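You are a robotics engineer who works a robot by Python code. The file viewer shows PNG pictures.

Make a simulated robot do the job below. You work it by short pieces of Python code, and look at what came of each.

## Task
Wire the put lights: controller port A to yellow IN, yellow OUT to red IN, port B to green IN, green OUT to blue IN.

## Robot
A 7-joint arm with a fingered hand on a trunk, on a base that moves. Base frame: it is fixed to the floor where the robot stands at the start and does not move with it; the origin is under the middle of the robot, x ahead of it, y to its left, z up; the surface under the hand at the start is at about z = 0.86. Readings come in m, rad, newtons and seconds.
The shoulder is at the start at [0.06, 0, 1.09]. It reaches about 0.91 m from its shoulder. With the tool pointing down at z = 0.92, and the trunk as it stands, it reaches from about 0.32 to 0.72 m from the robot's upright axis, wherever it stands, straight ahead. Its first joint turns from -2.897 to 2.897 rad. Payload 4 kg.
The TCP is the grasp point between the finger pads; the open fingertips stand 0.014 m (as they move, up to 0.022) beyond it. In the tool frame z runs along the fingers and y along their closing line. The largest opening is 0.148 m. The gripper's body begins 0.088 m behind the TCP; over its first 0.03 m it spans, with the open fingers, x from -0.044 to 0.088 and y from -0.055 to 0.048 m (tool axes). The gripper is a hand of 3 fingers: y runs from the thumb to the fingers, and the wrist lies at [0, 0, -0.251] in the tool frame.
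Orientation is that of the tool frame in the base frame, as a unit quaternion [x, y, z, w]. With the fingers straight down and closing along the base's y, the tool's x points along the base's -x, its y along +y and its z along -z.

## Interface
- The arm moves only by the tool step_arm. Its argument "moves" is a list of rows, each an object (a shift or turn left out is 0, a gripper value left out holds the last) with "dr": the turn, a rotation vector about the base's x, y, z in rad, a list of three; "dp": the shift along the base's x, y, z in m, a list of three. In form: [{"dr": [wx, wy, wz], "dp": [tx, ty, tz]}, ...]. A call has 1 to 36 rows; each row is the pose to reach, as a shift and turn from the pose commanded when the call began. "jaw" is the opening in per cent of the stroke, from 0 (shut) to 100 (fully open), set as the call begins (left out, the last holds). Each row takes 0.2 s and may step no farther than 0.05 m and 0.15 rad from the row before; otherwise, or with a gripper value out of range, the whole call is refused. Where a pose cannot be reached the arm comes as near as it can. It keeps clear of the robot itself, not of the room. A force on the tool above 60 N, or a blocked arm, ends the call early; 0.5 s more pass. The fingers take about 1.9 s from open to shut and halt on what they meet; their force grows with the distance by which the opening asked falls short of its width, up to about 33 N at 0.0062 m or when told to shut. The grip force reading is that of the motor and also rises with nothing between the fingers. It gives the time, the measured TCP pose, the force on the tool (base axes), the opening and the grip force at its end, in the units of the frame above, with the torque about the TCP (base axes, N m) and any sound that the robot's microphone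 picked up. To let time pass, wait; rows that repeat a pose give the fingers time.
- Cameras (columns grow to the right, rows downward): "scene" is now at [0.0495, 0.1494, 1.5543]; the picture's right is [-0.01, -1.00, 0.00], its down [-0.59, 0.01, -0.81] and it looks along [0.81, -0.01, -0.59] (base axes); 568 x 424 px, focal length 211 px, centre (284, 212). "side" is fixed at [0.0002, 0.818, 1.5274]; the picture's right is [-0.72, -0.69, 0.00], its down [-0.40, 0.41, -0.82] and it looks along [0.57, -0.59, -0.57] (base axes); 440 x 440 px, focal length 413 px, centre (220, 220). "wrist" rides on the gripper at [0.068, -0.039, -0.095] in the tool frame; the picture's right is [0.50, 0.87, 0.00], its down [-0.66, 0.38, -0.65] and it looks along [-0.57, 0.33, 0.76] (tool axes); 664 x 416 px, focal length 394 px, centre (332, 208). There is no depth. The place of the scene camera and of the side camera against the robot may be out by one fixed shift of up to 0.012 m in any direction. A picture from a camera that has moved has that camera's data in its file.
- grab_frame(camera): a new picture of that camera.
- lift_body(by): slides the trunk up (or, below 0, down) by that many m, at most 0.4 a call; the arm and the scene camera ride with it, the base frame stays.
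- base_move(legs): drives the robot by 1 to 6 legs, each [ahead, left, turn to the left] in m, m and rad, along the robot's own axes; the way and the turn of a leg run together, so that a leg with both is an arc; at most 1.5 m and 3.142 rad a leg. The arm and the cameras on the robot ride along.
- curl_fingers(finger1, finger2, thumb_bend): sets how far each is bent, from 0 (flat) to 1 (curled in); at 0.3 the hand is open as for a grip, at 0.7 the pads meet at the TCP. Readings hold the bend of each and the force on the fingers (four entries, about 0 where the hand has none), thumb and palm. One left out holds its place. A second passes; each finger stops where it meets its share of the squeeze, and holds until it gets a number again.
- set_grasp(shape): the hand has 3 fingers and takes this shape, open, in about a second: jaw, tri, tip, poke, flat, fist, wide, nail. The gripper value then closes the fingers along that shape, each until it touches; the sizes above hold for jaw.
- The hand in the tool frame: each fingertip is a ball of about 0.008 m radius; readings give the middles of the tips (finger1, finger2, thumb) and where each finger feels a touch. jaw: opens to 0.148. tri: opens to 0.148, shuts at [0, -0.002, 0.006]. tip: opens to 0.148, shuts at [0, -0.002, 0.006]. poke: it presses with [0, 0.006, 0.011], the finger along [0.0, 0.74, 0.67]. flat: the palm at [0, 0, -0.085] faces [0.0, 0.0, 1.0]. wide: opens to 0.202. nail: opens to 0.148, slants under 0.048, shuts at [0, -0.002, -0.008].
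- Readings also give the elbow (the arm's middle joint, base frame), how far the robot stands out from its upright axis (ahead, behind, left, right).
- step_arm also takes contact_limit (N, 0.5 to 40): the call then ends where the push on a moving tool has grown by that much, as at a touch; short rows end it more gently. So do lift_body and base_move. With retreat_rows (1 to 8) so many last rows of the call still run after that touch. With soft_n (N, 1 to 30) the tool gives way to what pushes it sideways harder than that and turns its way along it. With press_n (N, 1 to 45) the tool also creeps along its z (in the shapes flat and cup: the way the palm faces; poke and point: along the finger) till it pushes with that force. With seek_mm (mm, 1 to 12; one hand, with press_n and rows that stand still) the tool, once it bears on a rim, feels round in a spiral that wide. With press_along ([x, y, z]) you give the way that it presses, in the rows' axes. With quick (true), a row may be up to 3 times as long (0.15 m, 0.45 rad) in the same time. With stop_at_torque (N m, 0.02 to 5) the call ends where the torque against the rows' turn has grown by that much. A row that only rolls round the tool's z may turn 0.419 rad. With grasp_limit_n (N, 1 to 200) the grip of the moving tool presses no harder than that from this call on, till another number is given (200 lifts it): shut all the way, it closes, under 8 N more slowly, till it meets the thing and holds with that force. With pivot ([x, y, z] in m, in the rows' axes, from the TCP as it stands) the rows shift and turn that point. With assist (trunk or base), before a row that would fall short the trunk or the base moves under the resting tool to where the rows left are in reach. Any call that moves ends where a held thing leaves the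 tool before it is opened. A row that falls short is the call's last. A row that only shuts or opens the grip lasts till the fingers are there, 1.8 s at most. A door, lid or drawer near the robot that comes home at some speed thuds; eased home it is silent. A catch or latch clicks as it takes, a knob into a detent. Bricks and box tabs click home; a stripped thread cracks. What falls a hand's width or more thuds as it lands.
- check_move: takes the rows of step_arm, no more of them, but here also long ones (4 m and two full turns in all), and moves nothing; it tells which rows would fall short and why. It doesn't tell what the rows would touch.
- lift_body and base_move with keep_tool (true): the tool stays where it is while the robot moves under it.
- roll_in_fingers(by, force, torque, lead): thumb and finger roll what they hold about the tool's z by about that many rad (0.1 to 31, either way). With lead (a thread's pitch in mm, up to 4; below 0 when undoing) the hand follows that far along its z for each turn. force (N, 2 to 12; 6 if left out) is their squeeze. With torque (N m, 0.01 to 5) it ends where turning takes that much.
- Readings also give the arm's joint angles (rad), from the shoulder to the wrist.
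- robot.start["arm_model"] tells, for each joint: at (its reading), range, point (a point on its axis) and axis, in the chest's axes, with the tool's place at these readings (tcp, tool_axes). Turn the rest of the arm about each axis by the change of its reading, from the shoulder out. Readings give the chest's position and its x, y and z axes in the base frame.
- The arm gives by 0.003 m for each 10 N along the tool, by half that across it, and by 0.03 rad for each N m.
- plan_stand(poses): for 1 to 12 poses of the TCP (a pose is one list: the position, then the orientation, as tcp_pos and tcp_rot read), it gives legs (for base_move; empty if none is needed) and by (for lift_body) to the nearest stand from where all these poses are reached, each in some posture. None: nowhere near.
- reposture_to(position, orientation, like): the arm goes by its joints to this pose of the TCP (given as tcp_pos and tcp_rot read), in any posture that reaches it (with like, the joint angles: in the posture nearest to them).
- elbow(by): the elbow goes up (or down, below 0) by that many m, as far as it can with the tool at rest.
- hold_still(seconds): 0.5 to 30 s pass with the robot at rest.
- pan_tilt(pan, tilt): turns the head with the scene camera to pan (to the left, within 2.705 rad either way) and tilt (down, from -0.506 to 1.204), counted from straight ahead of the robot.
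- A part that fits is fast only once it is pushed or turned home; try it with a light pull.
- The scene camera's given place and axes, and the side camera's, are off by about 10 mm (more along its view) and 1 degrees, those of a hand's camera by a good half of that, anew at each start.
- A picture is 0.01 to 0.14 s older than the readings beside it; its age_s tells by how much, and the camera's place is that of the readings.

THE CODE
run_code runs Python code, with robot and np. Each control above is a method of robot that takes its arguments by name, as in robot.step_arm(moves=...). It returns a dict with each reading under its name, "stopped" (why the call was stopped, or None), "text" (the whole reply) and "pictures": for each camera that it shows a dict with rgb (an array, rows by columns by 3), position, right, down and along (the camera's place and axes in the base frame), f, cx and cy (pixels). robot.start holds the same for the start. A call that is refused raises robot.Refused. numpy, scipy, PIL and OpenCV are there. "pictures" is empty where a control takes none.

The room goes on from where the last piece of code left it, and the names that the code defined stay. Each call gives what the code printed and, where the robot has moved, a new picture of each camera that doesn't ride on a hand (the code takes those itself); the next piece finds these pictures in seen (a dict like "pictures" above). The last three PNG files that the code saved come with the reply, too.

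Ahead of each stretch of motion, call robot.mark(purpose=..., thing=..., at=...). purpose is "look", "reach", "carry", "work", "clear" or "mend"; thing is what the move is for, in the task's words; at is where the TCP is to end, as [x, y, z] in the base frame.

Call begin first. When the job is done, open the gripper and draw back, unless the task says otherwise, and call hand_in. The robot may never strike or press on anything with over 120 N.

Request:
begin()

```text
The code runs in /workdir/runs/start0.
clock: 0.0
tcp_pos: [0.4683, -0.0071, 1.2162]
tcp_rot: [0.0, 1.0, 0.0, 0.0]
wrist_force: [-0.4, -0.2, -0.3]
wrist_torque: [0.0, -0.03, -0.03]
finger_gap: 0.1477
finger_force: 0.1
shape: jaw
bend: [0.3, 0.3, 0.3]
finger forces: [0.1, 0.0, 0.0, 0.0, 0.0, 0.0]
fingertips: [[0.0712, 0.0416, 0.0064], [-0.071, 0.0405, 0.0061], [0.0004, -0.0814, 0.0067]]
joint angles: [0.016, 0.148, -0.002, 1.381, 0.0, 1.611, -1.588]
elbow: [0.147, 0.0004, 1.415]
trunk travel left (down, up): [-0.525, 0.065]
robot x, y, heading: [0.0027, 0.0007, -0.005]
stands out: [0.55, 0.285, 0.329, 0.261]
chest position: [-0.0015, 0.0008, 1.0881]
chest axes: [[1.0, 0.0, 0.0], [0.0, 1.0, -0.0001], [0.0, 0.0001, 1.0]]
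head pan, tilt: [-0.014, 0.628]
at 0 s; pictures: scene, side
```

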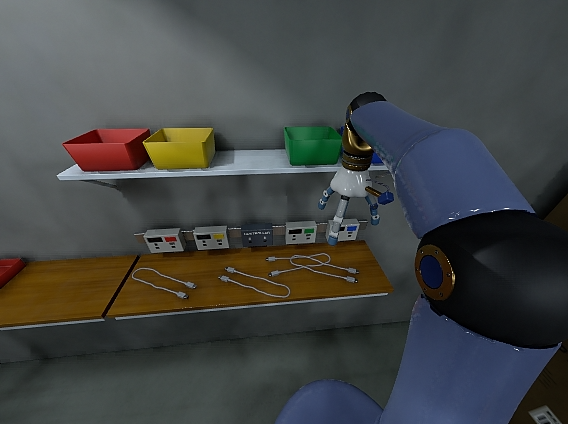

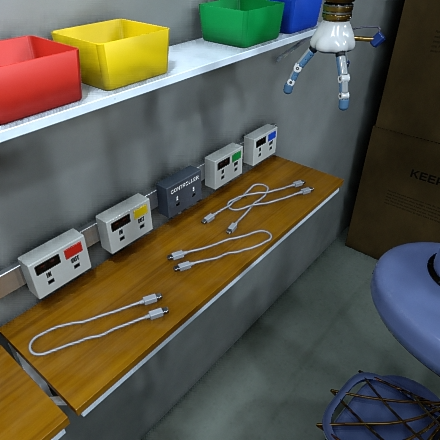

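```python
import numpy as np, cv2
from PIL import Image
print(robot.start.keys())
for k,v in robot.start.items():
    if k not in('pictures','text'): print(k,v)
def save(p,name,crop=None,s=3):
    im=p['rgb'] if isinstance(p,dict) else p
    if crop: 
        x0,y0,x1,y1=crop; im=im[y0:y1,x0:x1]
    Image.fromarray(im).resize((int(im.shape[1]*s),int(im.shape[0]*s)),Image.BICUBIC).save(name)
P0=robot.start['pictures']
for k,p in P0.items(): print(k,{a:b for a,b in p.items() if a!='rgb'})
w=robot.grab_frame(camera='wrist')
print(w.keys())
W0=w['pictures']['wrist']
print({a:b for a,b in W0.items() if a!='rgb'})
save(P0['scene'],'a.png',(110,200,410,330),5)
save(P0['side'],'b.png',(0,100,360,400),4)
save(W0,'c.png',None,2)
```

```text
dict_keys(['stopped', 'text', 'clock', 'tcp_pos', 'tcp_rot', 'wrist_force', 'wrist_torque', 'finger_gap', 'finger_force', 'shape', 'bend', 'finger forces', 'fingertips', 'joint angles', 'elbow', 'trunk travel left (down, up)', 'robot x, y, heading', 'stands out', 'chest position', 'chest axes', 'head pan, tilt', 'pictures', 'arm_model'])
stopped None
clock 0.0
tcp_pos [0.4683, -0.0071, 1.2162]
tcp_rot [0.0, 1.0, 0.0, 0.0]
wrist_force [-0.4, -0.2, -0.3]
wrist_torque [0.0, -0.03, -0.03]
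finger_gap 0.1477
finger_force 0.1
shape jaw
bend [0.3, 0.3, 0.3]
finger forces [0.1, 0.0, 0.0, 0.0, 0.0, 0.0]
fingertips [[0.0712, 0.0416, 0.0064], [-0.071, 0.0405, 0.0061], [0.0004, -0.0814, 0.0067]]
joint angles [0.016, 0.148, -0.002, 1.381, 0.0, 1.611, -1.588]
elbow [0.147, 0.0004, 1.415]
trunk travel left (down, up) [-0.525, 0.065]
robot x, y, heading [0.0027, 0.0007, -0.005]
stands out [0.55, 0.285, 0.329, 0.261]
chest position [-0.0015, 0.0008, 1.0881]
chest axes [[1.0, 0.0, 0.0], [0.0, 1.0, -0.0001], [0.0, 0.0001, 1.0]]
head pan, tilt [-0.014, 0.628]
arm_model {'at': [0.01571, 0.14923, -0.00122, 1.38108, 0.00017, 1.61129, -1.58773], 'range': [[-2.86234, 2.86234], [-1.46608, 2.05949], [-2.56563, 2.56563], [0.03491, 2.56563], [-2.86234, 2.86234], [-2.00713, 2.00713], [-3.00197, 3.00197]], 'point': [[0.06, -0.0001, -0.1617], [0.06, -0.0001, 0.0002], [0.075, -0.0003, 0.1001], [0.1461, -0.0015, 0.3276], [0.248, -0.0032, 0.3683], [0.4677, -0.0069, 0.3772], [0.4677, -0.0069, 0.3072]], 'axis': [[0.0, 0.0001, -1.0], [0.0158, 0.9999, 0.0001], [0.1486, -0.0024, 0.9889], [0.0169, 0.9999, -0.0001], [0.999, -0.0169, 0.0405], [0.0169, 0.9999, 0.0], [0.0, 0.0, -1.0]], 'slides': [False, False, False, False, False, False, False], 'tcp': [0.4677, -0.0069, 0.1265], 'tool_axes': [[-1.0, 0.0, 0.0], [0.0, 1.0, 0.0], [0.0, 0.0, -1.0]]}
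scene {'position': array([0.0495, 0.1494, 1.5543]), 'right': array([-1.470e-02, -9.999e-01,  1.000e-04]), 'down': array([-0.5879,  0.0086, -0.8089]), 'along': array([ 0.8088, -0.012 , -0.5879]), 'f': 210.8, 'cx': 284.0, 'cy': 212.0, 'age_s': 0.017}
wrist {'position': array([ 0.4004, -0.0457,  1.3128]), 'right': array([-0.5002,  0.8659,  0.0011]), 'down': array([0.6552, 0.3777, 0.6542]), 'along': array([ 0.5661,  0.3279, -0.7563]), 'f': 394.5, 'cx': 332.0, 'cy': 208.0, 'age_s': 0.019}
side {'position': array([2.0000e-04, 8.1800e-01, 1.5274e+00]), 'right': array([-0.7214, -0.6925,  0.    ]), 'down': array([-0.3952,  0.4116, -0.8212]), 'along': array([ 0.5687, -0.5924, -0.5706]), 'f': 412.7, 'cx': 220.0, 'cy': 220.0, 'age_s': 0.071}
dict_keys(['stopped', 'text', 'taken', 'pictures'])
{'position': array([ 0.4004, -0.0457,  1.3128]), 'right': array([-0.5002,  0.8659,  0.0011]), 'down': array([0.6552, 0.3777, 0.6542]), 'along': array([ 0.5661,  0.3279, -0.7563]), 'f': 394.5, 'cx': 332.0, 'cy': 208.0, 'age_s': 0.019}
at 0 s; pictures: a.png, b.png, c.png
```

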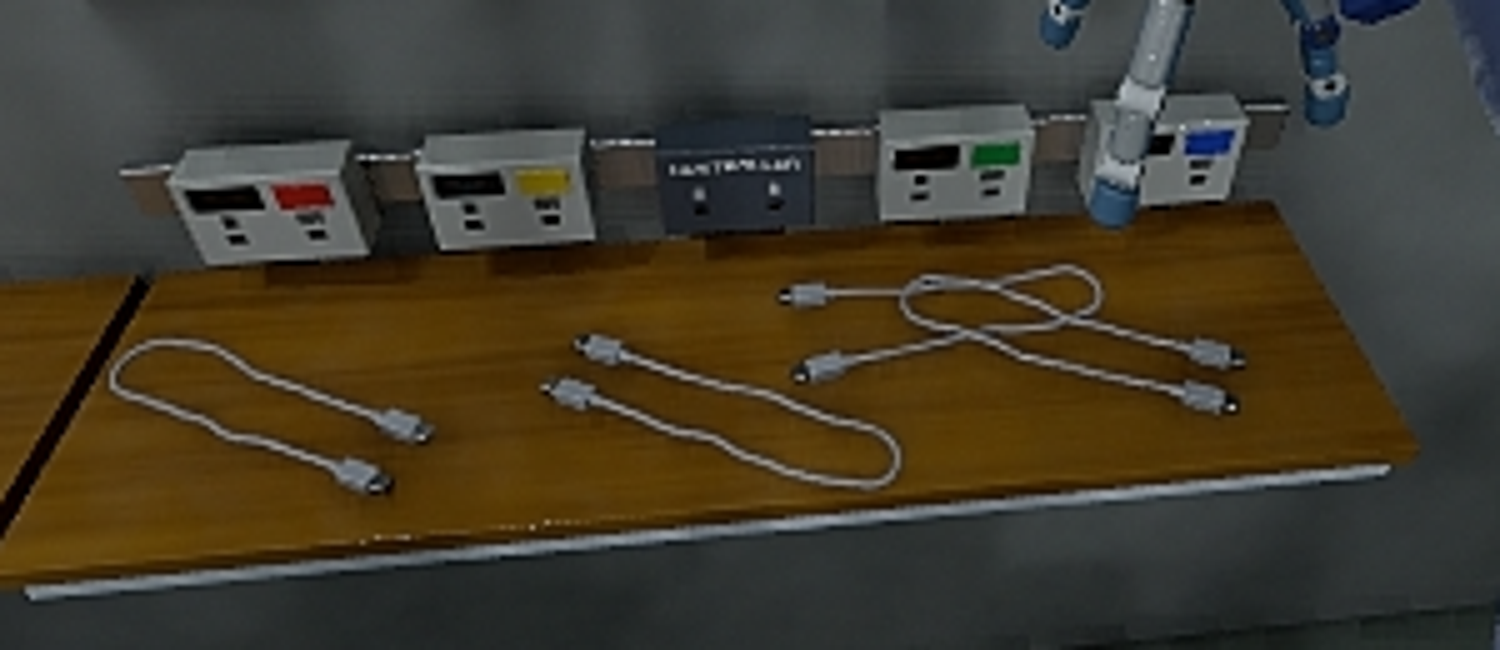

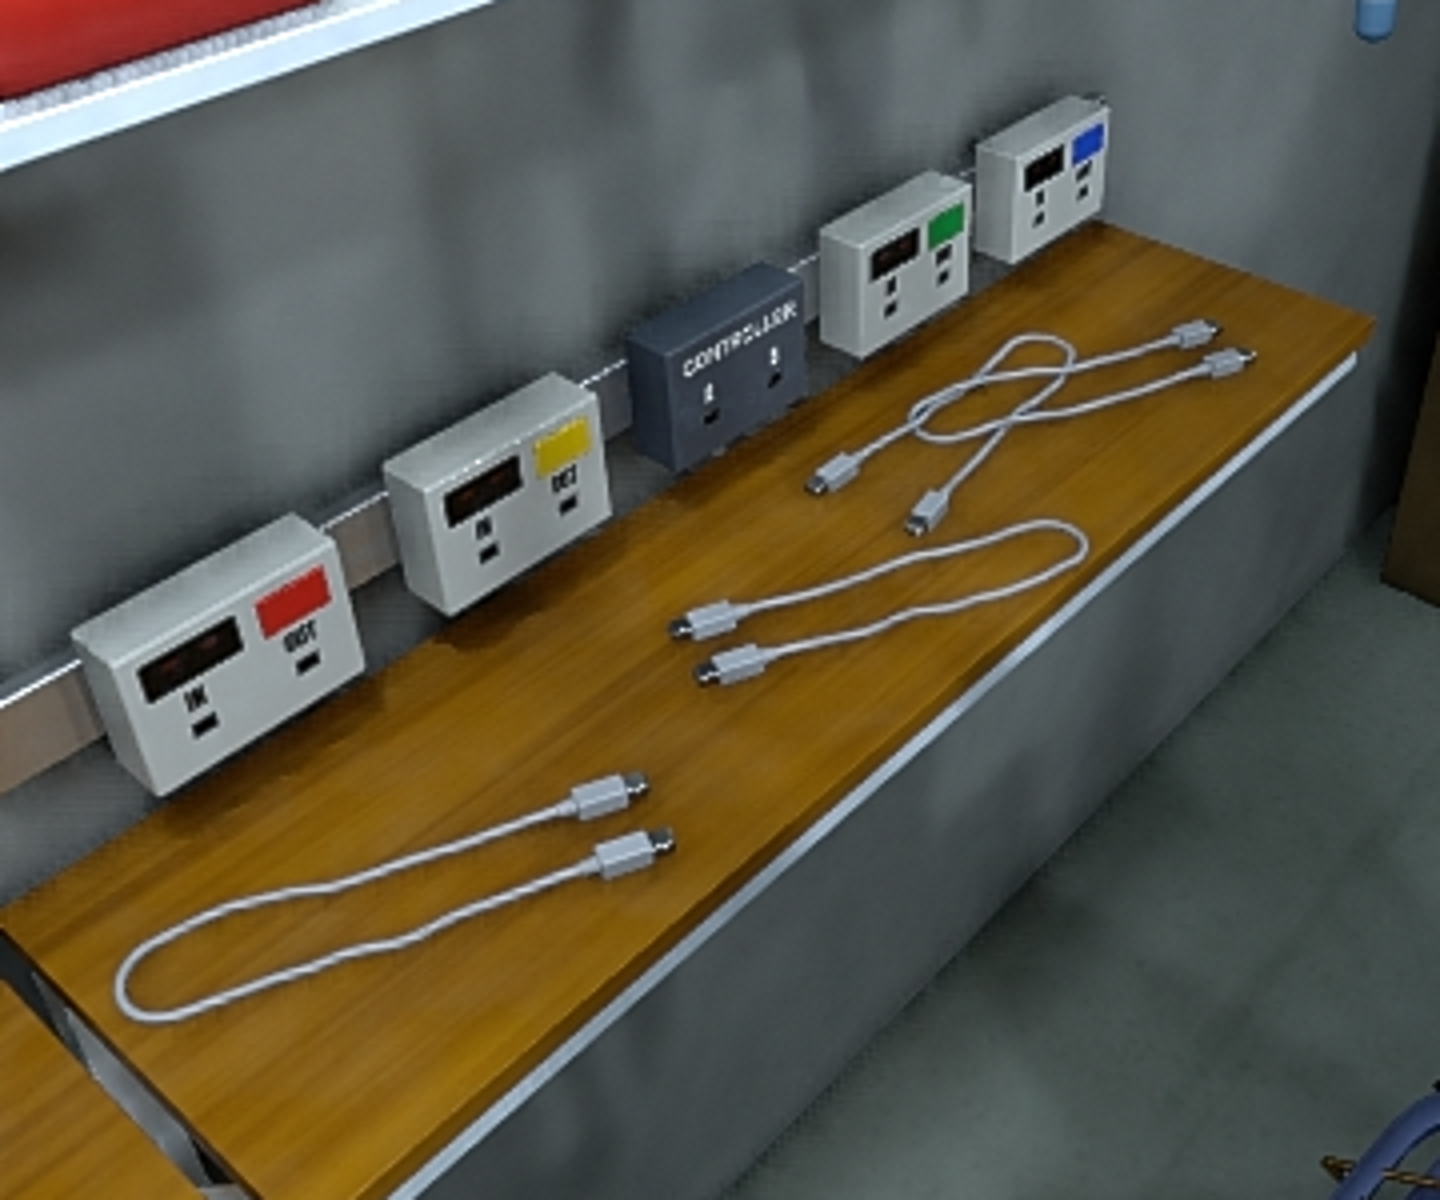

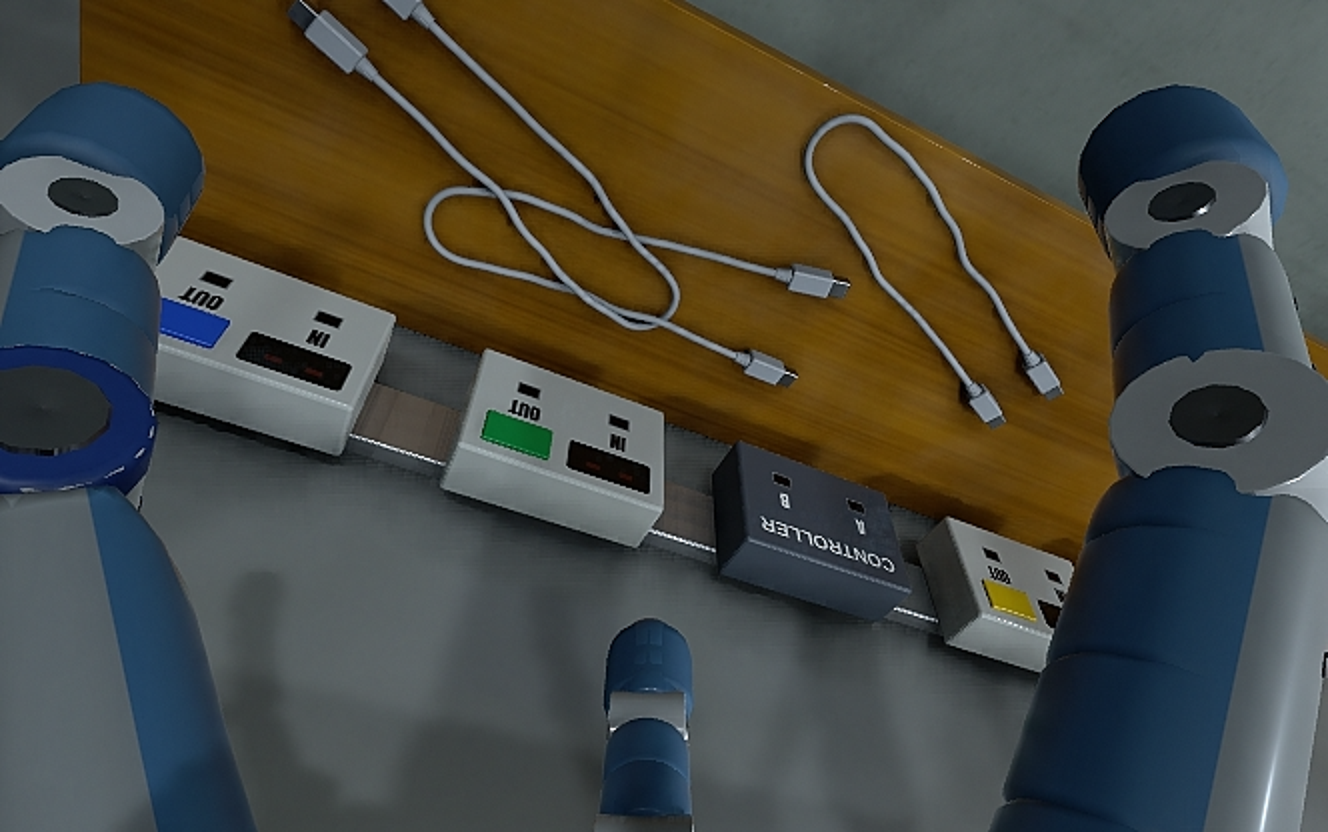

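```python
from scipy.spatial.transform import Rotation as Rot
np.set_printoptions(precision=4,suppress=True,linewidth=160)
def ray(p,u,v):
    d=np.array(p['along'])+np.array(p['right'])*(u-p['cx'])/p['f']+np.array(p['down'])*(v-p['cy'])/p['f']
    return np.array(p['position']),d/np.linalg.norm(d)
def proj(p,X):
    r=np.array(X)-p['position']; z=r@p['along']
    return np.stack([p['cx']+p['f']*(r@p['right'])/z,p['cy']+p['f']*(r@p['down'])/z],-1)
def tri(obs):
    A=np.zeros((3,3));b=np.zeros(3)
    for p,u,v in obs:
        o,d=ray(p,u,v);M=np.eye(3)-np.outer(d,d);A+=M;b+=M@o
    X=np.linalg.solve(A,b)
    return X,[np.round(proj(p,X)-[u,v],1) for p,u,v in obs]
def onz(p,u,v,z):
    o,d=ray(p,u,v);return o+d*(z-o[2])/d[2]
sc=lambda x,y:(P0['scene'],110+x/5,200+y/5)
sd=lambda x,y:(P0['side'],x/4,100+y/4)
wr=lambda x,y:(W0,x/2,y/2)
pts={'redIN':[sc(237,239),sd(204,724)],'redOUT':[sc(318,234),sd(307,662)],
'yIN':[sc(474,224),sd(488,551),wr(1053,576)],'yOUT':[sc(550,219),sd(568,504),wr(991,554)],
'A':[sc(701,208),sd(711,415),wr(855,506)],'B':[sc(775,203),sd(775,378),wr(781,480)],
'gIN':[sc(920,196),sd(891,308),wr(619,422)],'gOUT':[sc(991,192),sd(943,276),wr(528,390)],
'bIN':[sd(1039,218),wr(328,319)],'bOUT':[sc(1198,180),sd(1083,191),wr(216,279)],
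'c1a':[sc(403,425),sd(600,795)],'c1b':[sc(358,475),sd(624,853)],
'c2a':[sc(603,349),sd(713,620),wr(986,407)],'c2b':[sc(572,392),sd(740,664),wr(1044,378)],
'c3a':[sc(810,294),sd(838,470),wr(766,367)],'c3b':[sc(826,366),sd(930,508),wr(812,281)],
'c4a':[sc(1212,353),sd(1192,334),wr(337,41)],'c4b':[sc(1203,396),sd(1228,363)],
'corner':[sc(1420,445),sd(1375,318)],'backcorner':[sc(1272,202),sd(1108,222)]}
for k,o in pts.items(): print(k,*tri(o))
save(W0,'a.png',(330,100,560,240),6)
save(W0,'b.png',(130,0,360,180),6)
save(P0['side'],'c.png',(120,210,260,330),9)
```

```text
redIN [0.6288 0.6225 0.9786] [array([-0.1, -1.8]), array([2.1, 2.9])]
redOUT [0.6351 0.5644 0.9769] [array([-0.1, -1.8]), array([2.1, 2.9])]
yIN [0.6614 0.4438 0.9589] [array([ 3.2, -1.6]), array([0.5, 5.3]), array([6.1, 5.2])]
yOUT [0.6656 0.3849 0.9591] [array([ 3. , -1.6]), array([0.5, 4.9]), array([5.8, 5.2])]
A [0.6734 0.2661 0.9621] [array([ 2.6, -1.6]), array([0.9, 4.7]), array([5. , 5.8])]
B [0.677  0.2076 0.9629] [array([ 2.3, -1.5]), array([0.9, 4.2]), array([4.6, 5.6])]
gIN [0.6814 0.0919 0.9668] [array([ 1.9, -1.8]), array([1.4, 3.9]), array([4. , 5.2])]
gOUT [0.6838 0.0347 0.969 ] [array([ 1.7, -2. ]), array([1.6, 3.8]), array([4. , 5.2])]
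bIN [ 0.6892 -0.0794  0.9783] [array([1.8, 1.8]), array([-1.3,  7.3])]
bOUT [ 0.6854 -0.1294  0.9801] [array([ 0.8, -2.3]), array([2.1, 3.2]), array([3.6, 4.6])]
c1a [0.5191 0.4789 0.9019] [array([ 0. , -2.4]), array([2.5, 3. ])]
c1b [0.4789 0.4956 0.9026] [array([ 0.1, -2.4]), array([2.5, 3. ])]
c2a [0.596  0.3407 0.8881] [array([ 2.8, -2.2]), array([0.2, 3.9]), array([5.8, 1.9])]
c2b [0.5561 0.3562 0.8879] [array([ 3.1, -2.3]), array([-0.1,  3.9]), array([6.5, 1.4])]
c3a [0.6451 0.1817 0.8936] [array([ 2. , -2.1]), array([1.3, 3.9]), array([4.1, 3.6])]
c3b [0.5752 0.1679 0.8913] [array([ 2. , -2.4]), array([1.1, 3.6]), array([4.5, 2.3])]
c4a [ 0.5744 -0.1235  0.9045] [array([ 0.6, -2.7]), array([1.1, 2.3]), array([ 3.5, -1. ])]
c4b [ 0.5252 -0.098   0.9128] [array([-0.4, -1.8]), array([1.5, 1.6])]
corner [ 0.4869 -0.2406  0.9072] [array([-0.6, -2. ]), array([1.6, 1.5])]
backcorner [ 0.7203 -0.2105  0.9184] [array([-0.3, -1.6]), array([1.2, 1.7])]
at 0 s; pictures: a.png, b.png, c.png
```

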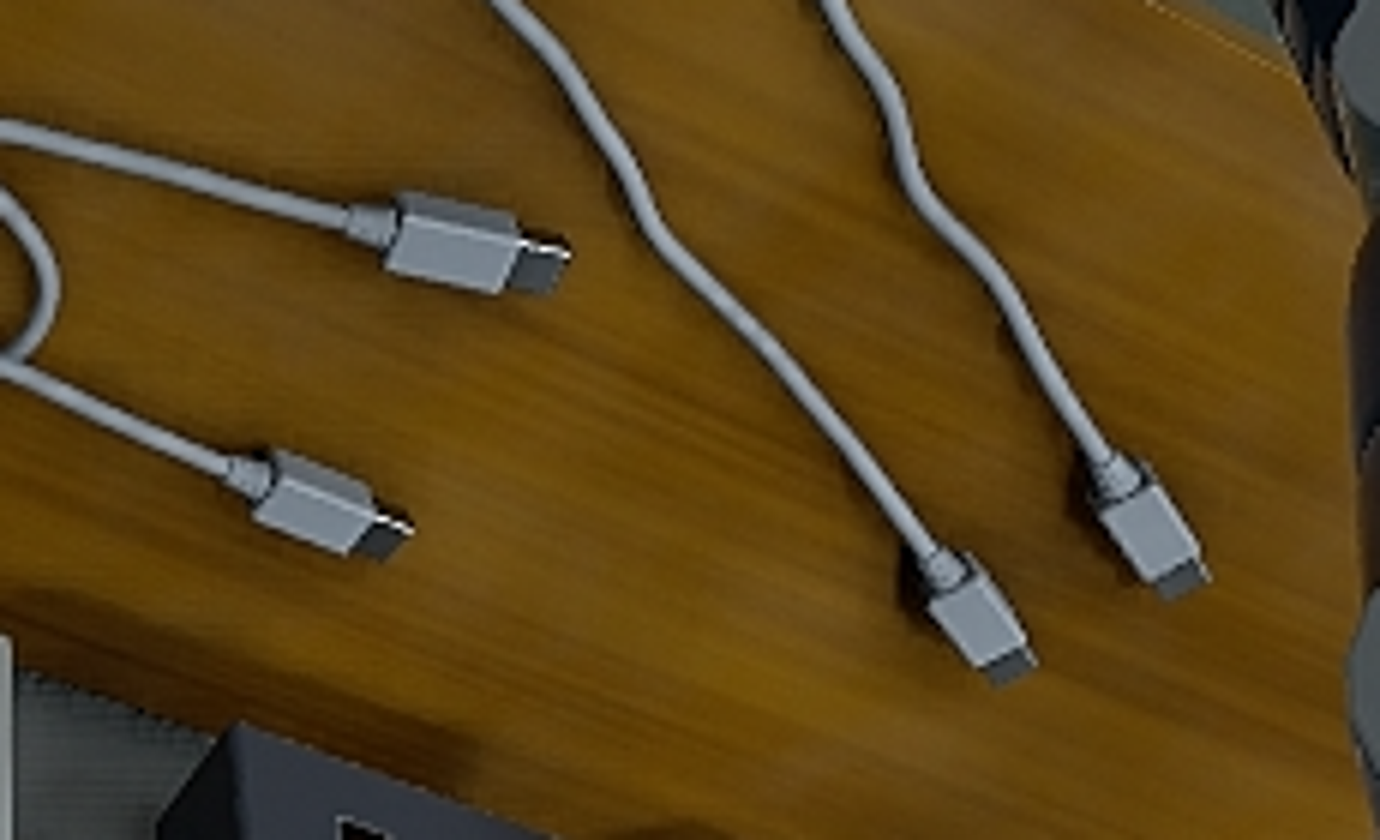

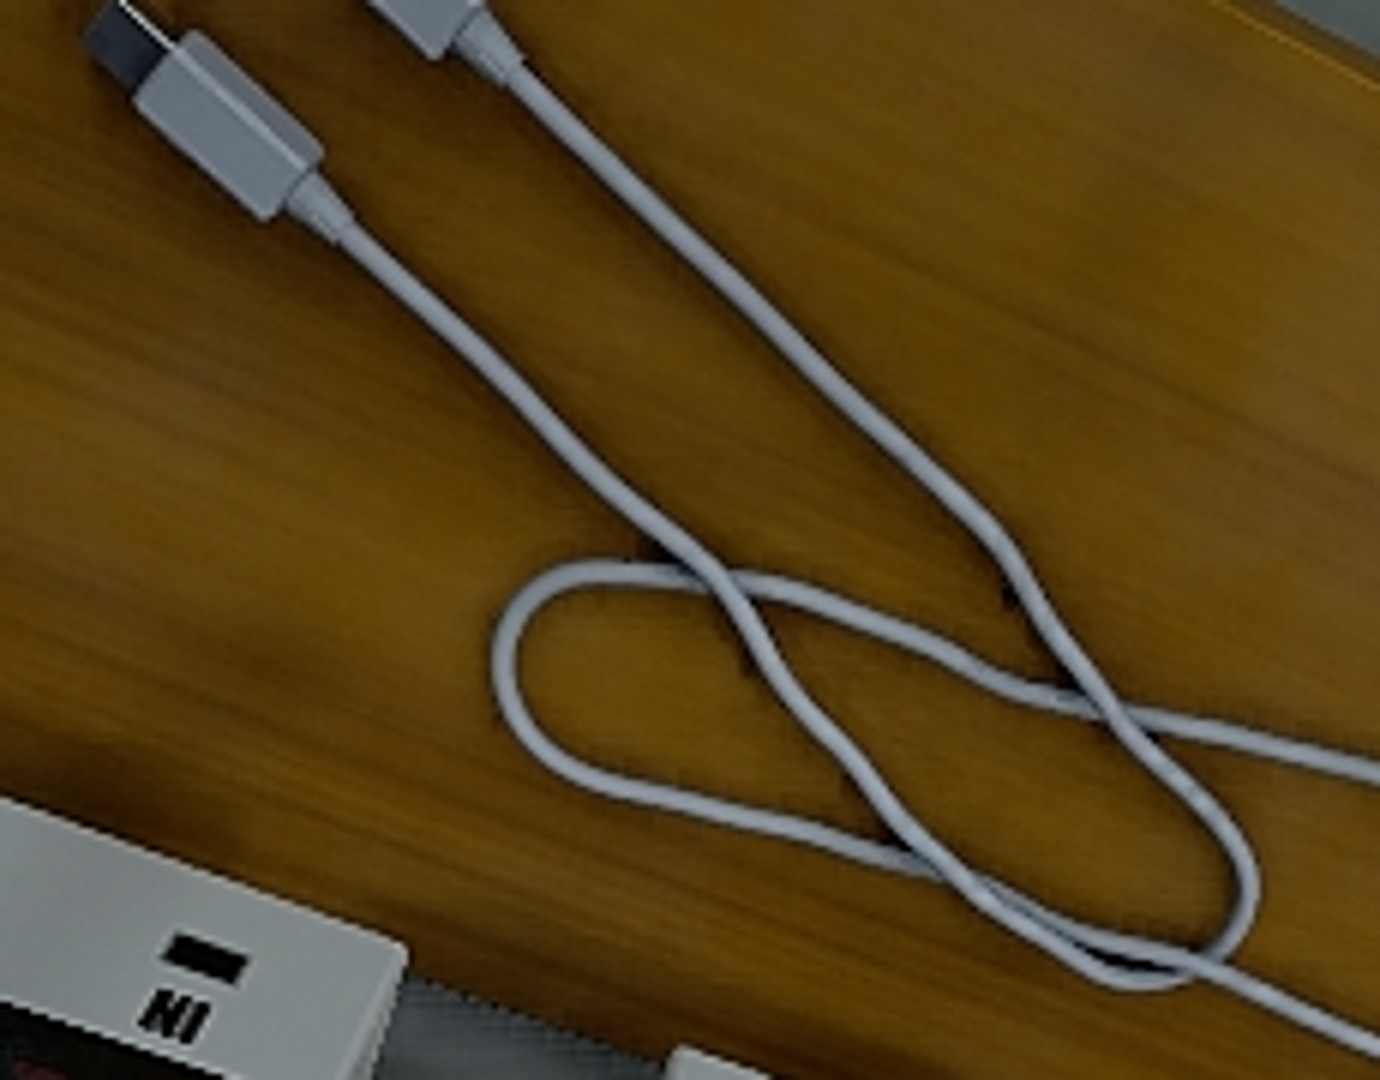

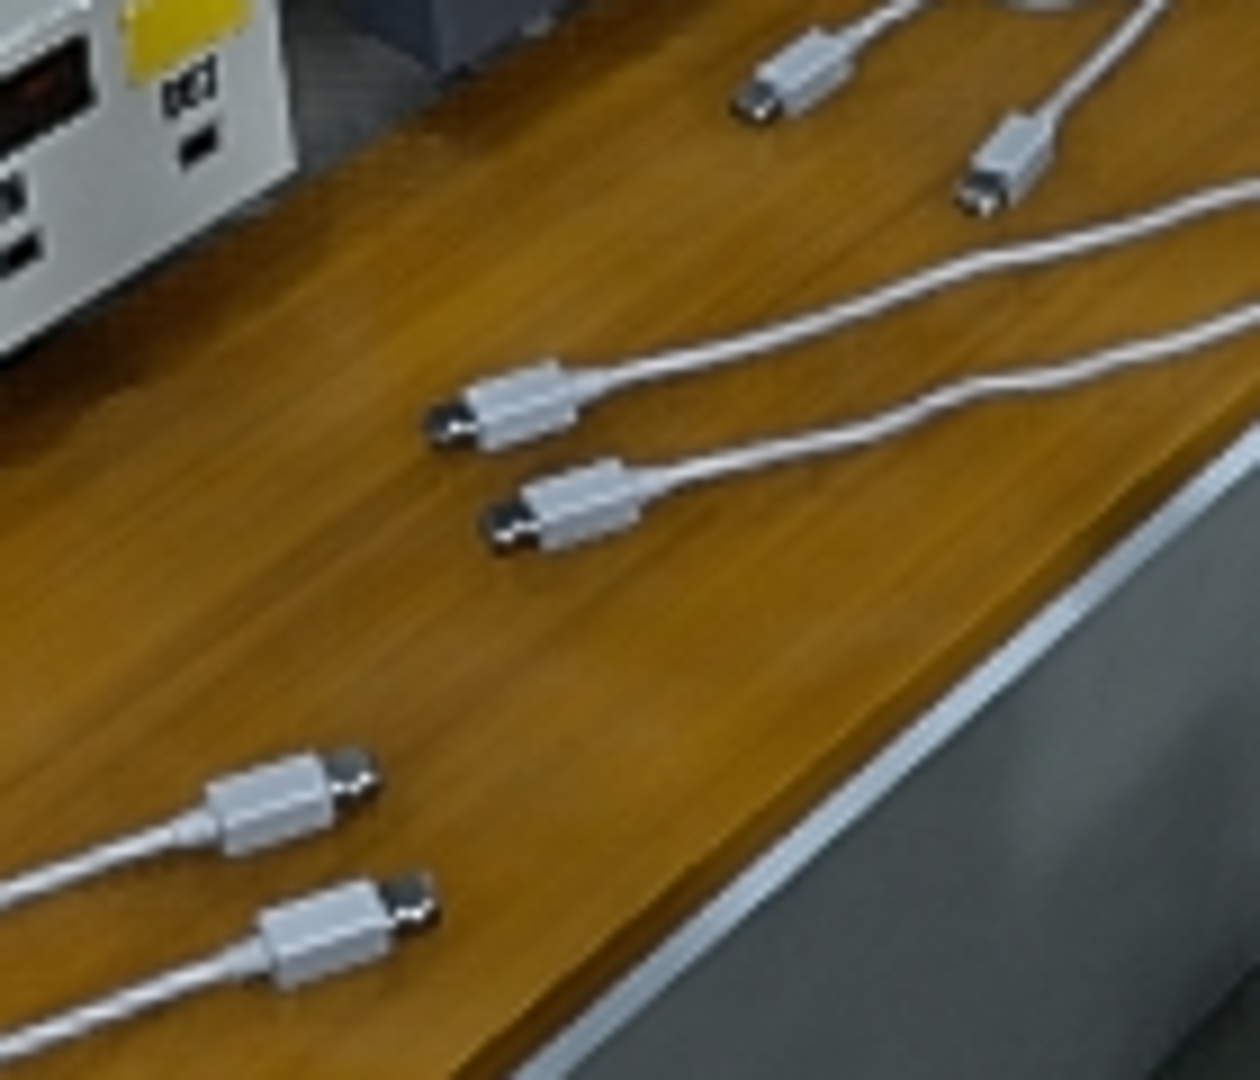

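```python
save(P0['scene'],'a.png',(40,110,420,210),4)
save(P0['side'],'b.png',(0,0,400,160),4)
save(P0['scene'],'c.png',(300,80,460,260),6)
```

```text
at 0 s; pictures: a.png, b.png, c.png
```

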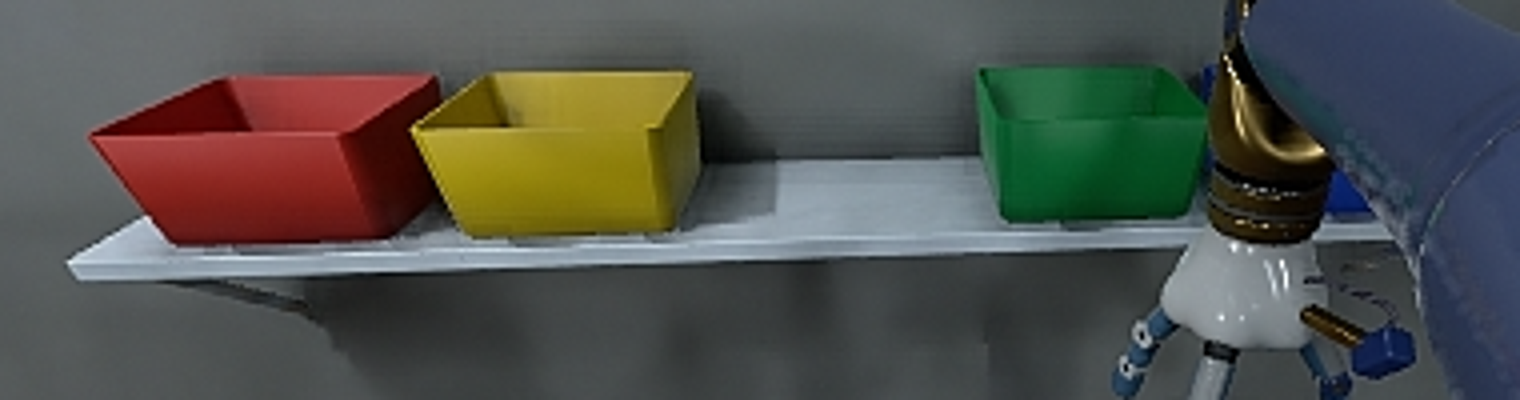

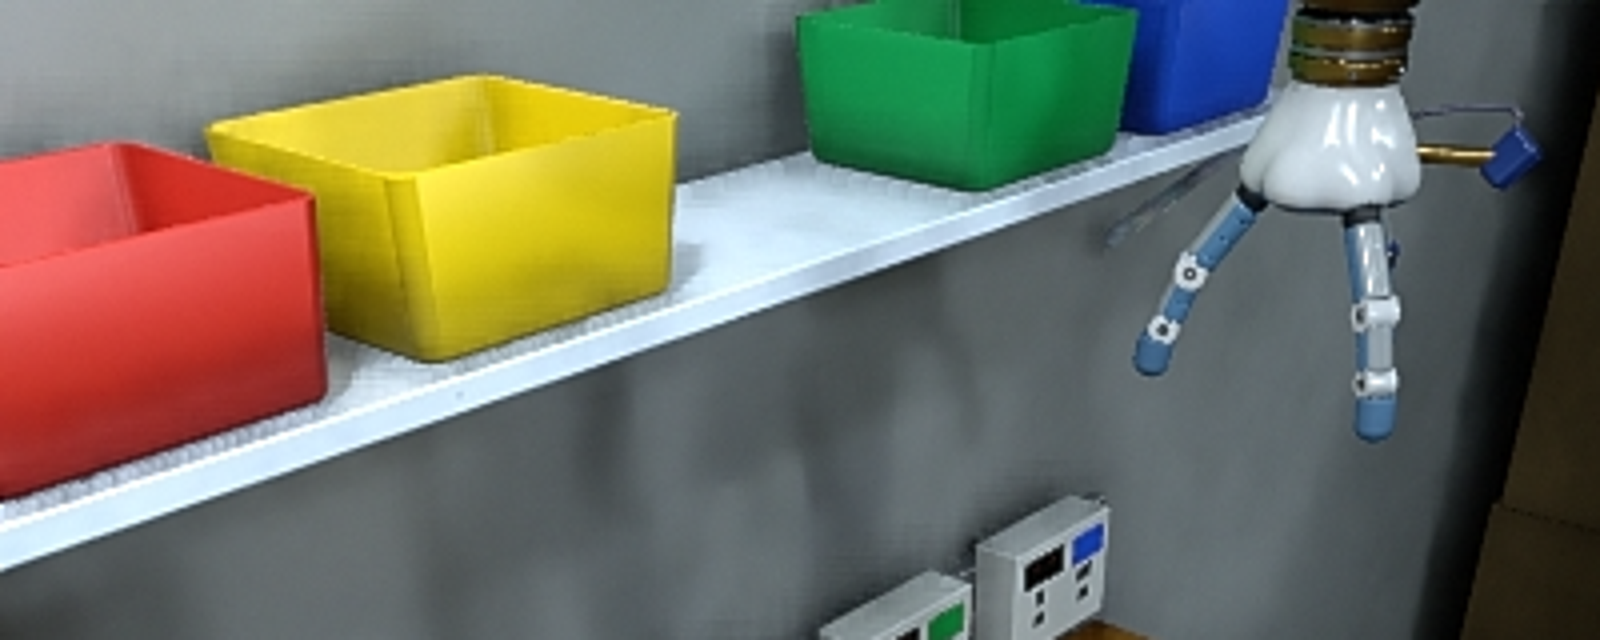

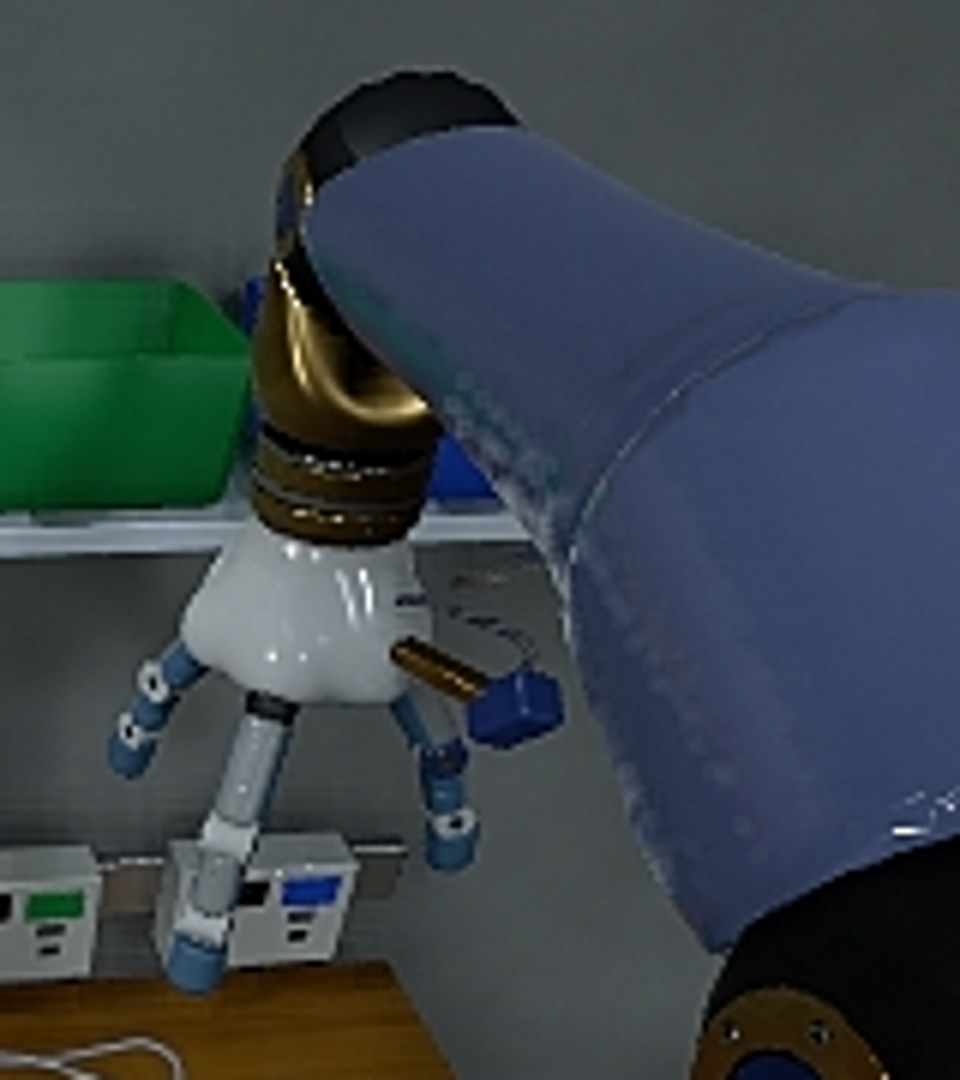

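```python
from scipy.optimize import least_squares
def adj(p,x):
    Rm=Rot.from_rotvec(x[3:6]).as_matrix();q=dict(p)
    q['position']=p['position']+x[:3]
    for k in('right','down','along'): q[k]=Rm@p[k]
    return q
R0=Rot.from_quat(robot.start['tcp_rot']).as_matrix();T0=np.array(robot.start['tcp_pos'])
tips=[T0+R0@np.array(t) for t in robot.start['fingertips']]
sc2=lambda x,y:(P0['scene'],40+x/4,110+y/4)
sd2=lambda x,y:(P0['side'],x/4,y/4)
sc3=lambda x,y:(P0['scene'],300+x/6,80+y/6)
known=[(tips[0],[sc3(196,966),sd2(1375,422),wr(1180,165)]),(tips[1],[sc3(128,757),sd2(1152,357),wr(649,660)]),(tips[2],[sc3(450,848),wr(116,165)])]
pts.update({'ybinFLb':[sc2(468,237),sd2(432,362)],'ybinFRb':[sc2(672,231),sd2(668,290)],'gbinFLb':[sc2(1003,221),sd2(982,190)],'ybinFLt':[sc2(413,129),sd2(402,178)],'ybinFRt':[sc2(660,127),sd2(676,113)],'gbinFLt':[sc2(1005,120),sd2(978,44)],'rbinFRb':[sc2(375,240),sd2(324,396)],
 'yBoxFRb':[sc(595,238),sd(611,516)],'yBoxFLb':[sc(438,251),sd(449,616),],'gBoxFLb':[sc(884,221),sd(862,357),wr(664,411)],'gBoxFRb':[sc(1025,215),sd(968,292),wr(484,349)],
 'gBoxFLt':[sc(882,134),sd(858,249),wr(661,510)],'gBoxBLt':[sc(879,111),sd(820,229),wr(640,547)]})
names=list(pts);X0=np.array([tri(pts[k])[0] for k in names])
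cams=[P0['scene'],P0['side'],W0]
ci=lambda p:[i for i,c in enumerate(cams) if c is p][0]
ports=['redIN','redOUT','yIN','yOUT','A','B','gIN','gOUT','bIN','bOUT'];plugs=[k for k in names if k[0]=='c' and k[1].isdigit()]
def res(x):
    C=[adj(c,x[6*i:6*i+6]) for i,c in enumerate(cams)];X=x[18:].reshape(-1,3);r=[]
    for k,Xk in zip(names,X):
        for p,u,v in pts[k]: r+=list((proj(C[ci(p)],Xk)-[u+.0,v+.0])/0.5)
    for Xk,o in known:
        for p,u,v in o: r+=list((proj(C[ci(p)],Xk)-[u,v])/(3 if p is W0 else 0.7))
    for i,s in enumerate([1,1,.6]): r+=list(x[6*i:6*i+3]/(0.01*s))+list(x[6*i+3:6*i+6]/(0.012*s))
    Z=np.array([X[names.index(k)] for k in ports]); r+=list((Z[:,2]-Z[:,2].mean())/0.001)
    r+=list((Z[:,0]-np.polyval(np.polyfit(Z[:,1],Z[:,0],1),Z[:,1]))/0.001)
    Z=np.array([X[names.index(k)] for k in plugs]); r+=list((Z[:,2]-Z[:,2].mean())/0.0015)
    return np.array(r)
s=least_squares(res,np.r_[np.zeros(18),X0.ravel()])
print(s.cost,s.x[:18].reshape(3,6))
XB=dict(zip(names,s.x[18:].reshape(-1,3)))
for k in names: print(k,XB[k])
CB=[adj(c,s.x[6*i:6*i+6]) for i,c in enumerate(cams)]
zs=XB['ybinFLb'][2]
print('shelf edge',[onz(CB[0],*sc2(x,y)[1:],zs) for x,y in[(68,263),(700,243),(1150,228),(720,162)]])
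print([onz(CB[1],*sd2(x,y)[1:],zs) for x,y in[(0,540),(600,342),(1240,122),(700,178)]])
```

```text
32.532231165512314 [[ 0.0066  0.0075 -0.0162 -0.0113 -0.0033 -0.0143]
 [ 0.0021 -0.0063 -0.0084  0.0135  0.0144  0.0043]
 [-0.007  -0.0014 -0.0007 -0.0004 -0.003   0.0011]]
redIN [0.6486 0.621  0.9452]
redOUT [0.6531 0.5619 0.945 ]
yIN [0.6615 0.444  0.945 ]
yOUT [0.6661 0.3854 0.9447]
A [0.6752 0.2668 0.945 ]
B [0.6798 0.2082 0.9448]
gIN [0.6882 0.091  0.9448]
gOUT [0.6929 0.0318 0.9448]
bIN [ 0.7017 -0.0853  0.945 ]
bOUT [ 0.7059 -0.1439  0.9449]
c1a [0.532  0.4761 0.8717]
c1b [0.4913 0.4929 0.8721]
c2a [0.5975 0.3421 0.8727]
c2b [0.557  0.3575 0.8731]
c3a [0.6489 0.1827 0.873 ]
c3b [0.5773 0.169  0.8721]
c4a [ 0.5855 -0.134   0.8716]
c4b [ 0.5414 -0.1152  0.8726]
corner [ 0.5048 -0.2667  0.8622]
backcorner [ 0.7483 -0.2386  0.8709]
ybinFLb [0.5771 0.4708 1.303 ]
ybinFRb [0.5874 0.3419 1.3019]
gbinFLb [0.5974 0.1201 1.3048]
ybinFLt [0.5694 0.4757 1.3739]
ybinFRt [0.5832 0.3341 1.3733]
gbinFLt [0.6027 0.1206 1.3726]
rbinFRb [0.567  0.5238 1.3055]
yBoxFRb [0.6695 0.3548 0.9184]
yBoxFLb [0.6581 0.4768 0.9205]
gBoxFLb [0.6855 0.1215 0.9193]
gBoxFRb [0.6976 0.0008 0.918 ]
gBoxFLt [0.6898 0.1222 1.0029]
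gBoxBLt [0.7209 0.1255 1.0065]
shelf edge [array([0.5401, 0.6935, 1.303 ]), array([0.567 , 0.3184, 1.303 ]), array([0.5896, 0.0202, 1.303 ]), array([0.7176, 0.338 , 1.303 ])]
[array([0.5314, 0.6586, 1.303 ]), array([0.5493, 0.4095, 1.303 ]), array([ 0.6   , -0.1213,  1.303 ]), array([0.7284, 0.2011, 1.303 ])]
at 0 s; pictures: none, as the robot has not moved
```

```python
Wc=CB[2]
def avg(cam,n=6):
    fr=[robot.grab_frame(camera=cam)['pictures'][cam] for _ in range(n)]
    p=dict(fr[-1]);p['rgb']=np.mean([f['rgb'].astype(float) for f in fr],0).round().astype(np.uint8);return p
Wa=avg('wrist',8);Sa=avg('side',8);Ca=avg('scene',8)
def ortho(p,z,xr,yr,res=0.0005):
    xs=np.arange(xr[1],xr[0],-res);ys=np.arange(yr[1],yr[0],-res)
    G=np.stack(np.meshgrid(xs,ys,indexing='ij')+[np.full((len(xs),len(ys)),z)],-1) if isinstance(np.meshgrid(xs,ys),list) else np.stack(list(np.meshgrid(xs,ys,indexing='ij'))+[np.full((len(xs),len(ys)),z)],-1)
    uv=proj(p,G).astype(np.float32)-0.5
    return cv2.remap(p['rgb'],uv[...,0],uv[...,1],cv2.INTER_CUBIC)
q=dict(Wc);q['rgb']=Wa['rgb']
o1=ortho(q,0.878,(0.55,0.61),(0.13,0.21),0.0001)
o2=ortho(q,0.878,(0.56,0.62),(-0.17,-0.09),0.0001)
Image.fromarray(np.hstack([o1,o2[:o1.shape[0]]])).save('a.png')
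q=dict(CB[1]);q['rgb']=Sa['rgb']
Image.fromarray(ortho(q,0.87,(0.42,0.78),(-0.3,0.78),0.0007)).save('b.png')
save(Sa,'c.png',(270,10,400,120),9)
# finger2 joints in its radial plane
def inplane(p,u,v,P,n):
    o,d=ray(p,u,v);return o+d*((P-o)@n)/(d@n)
rad=R0@np.array([-0.866,0.5,0]);n=np.cross(rad,[0,0,1])
for x,y in[(1255,195),(1190,273),(1162,329),(1152,357)]:
    X=inplane(CB[1],x/4,y/4,T0,n);print((X-T0)@rad,(T0-X)[2])
```

```text
0.0369631667147695 -0.08372056519136084
0.0664926122321772 -0.04136482391713403
0.07861804873370966 -0.00988296237070374
0.08264526338807138 0.006224589912754874
at 0 s; pictures: a.png, b.png, c.png
```

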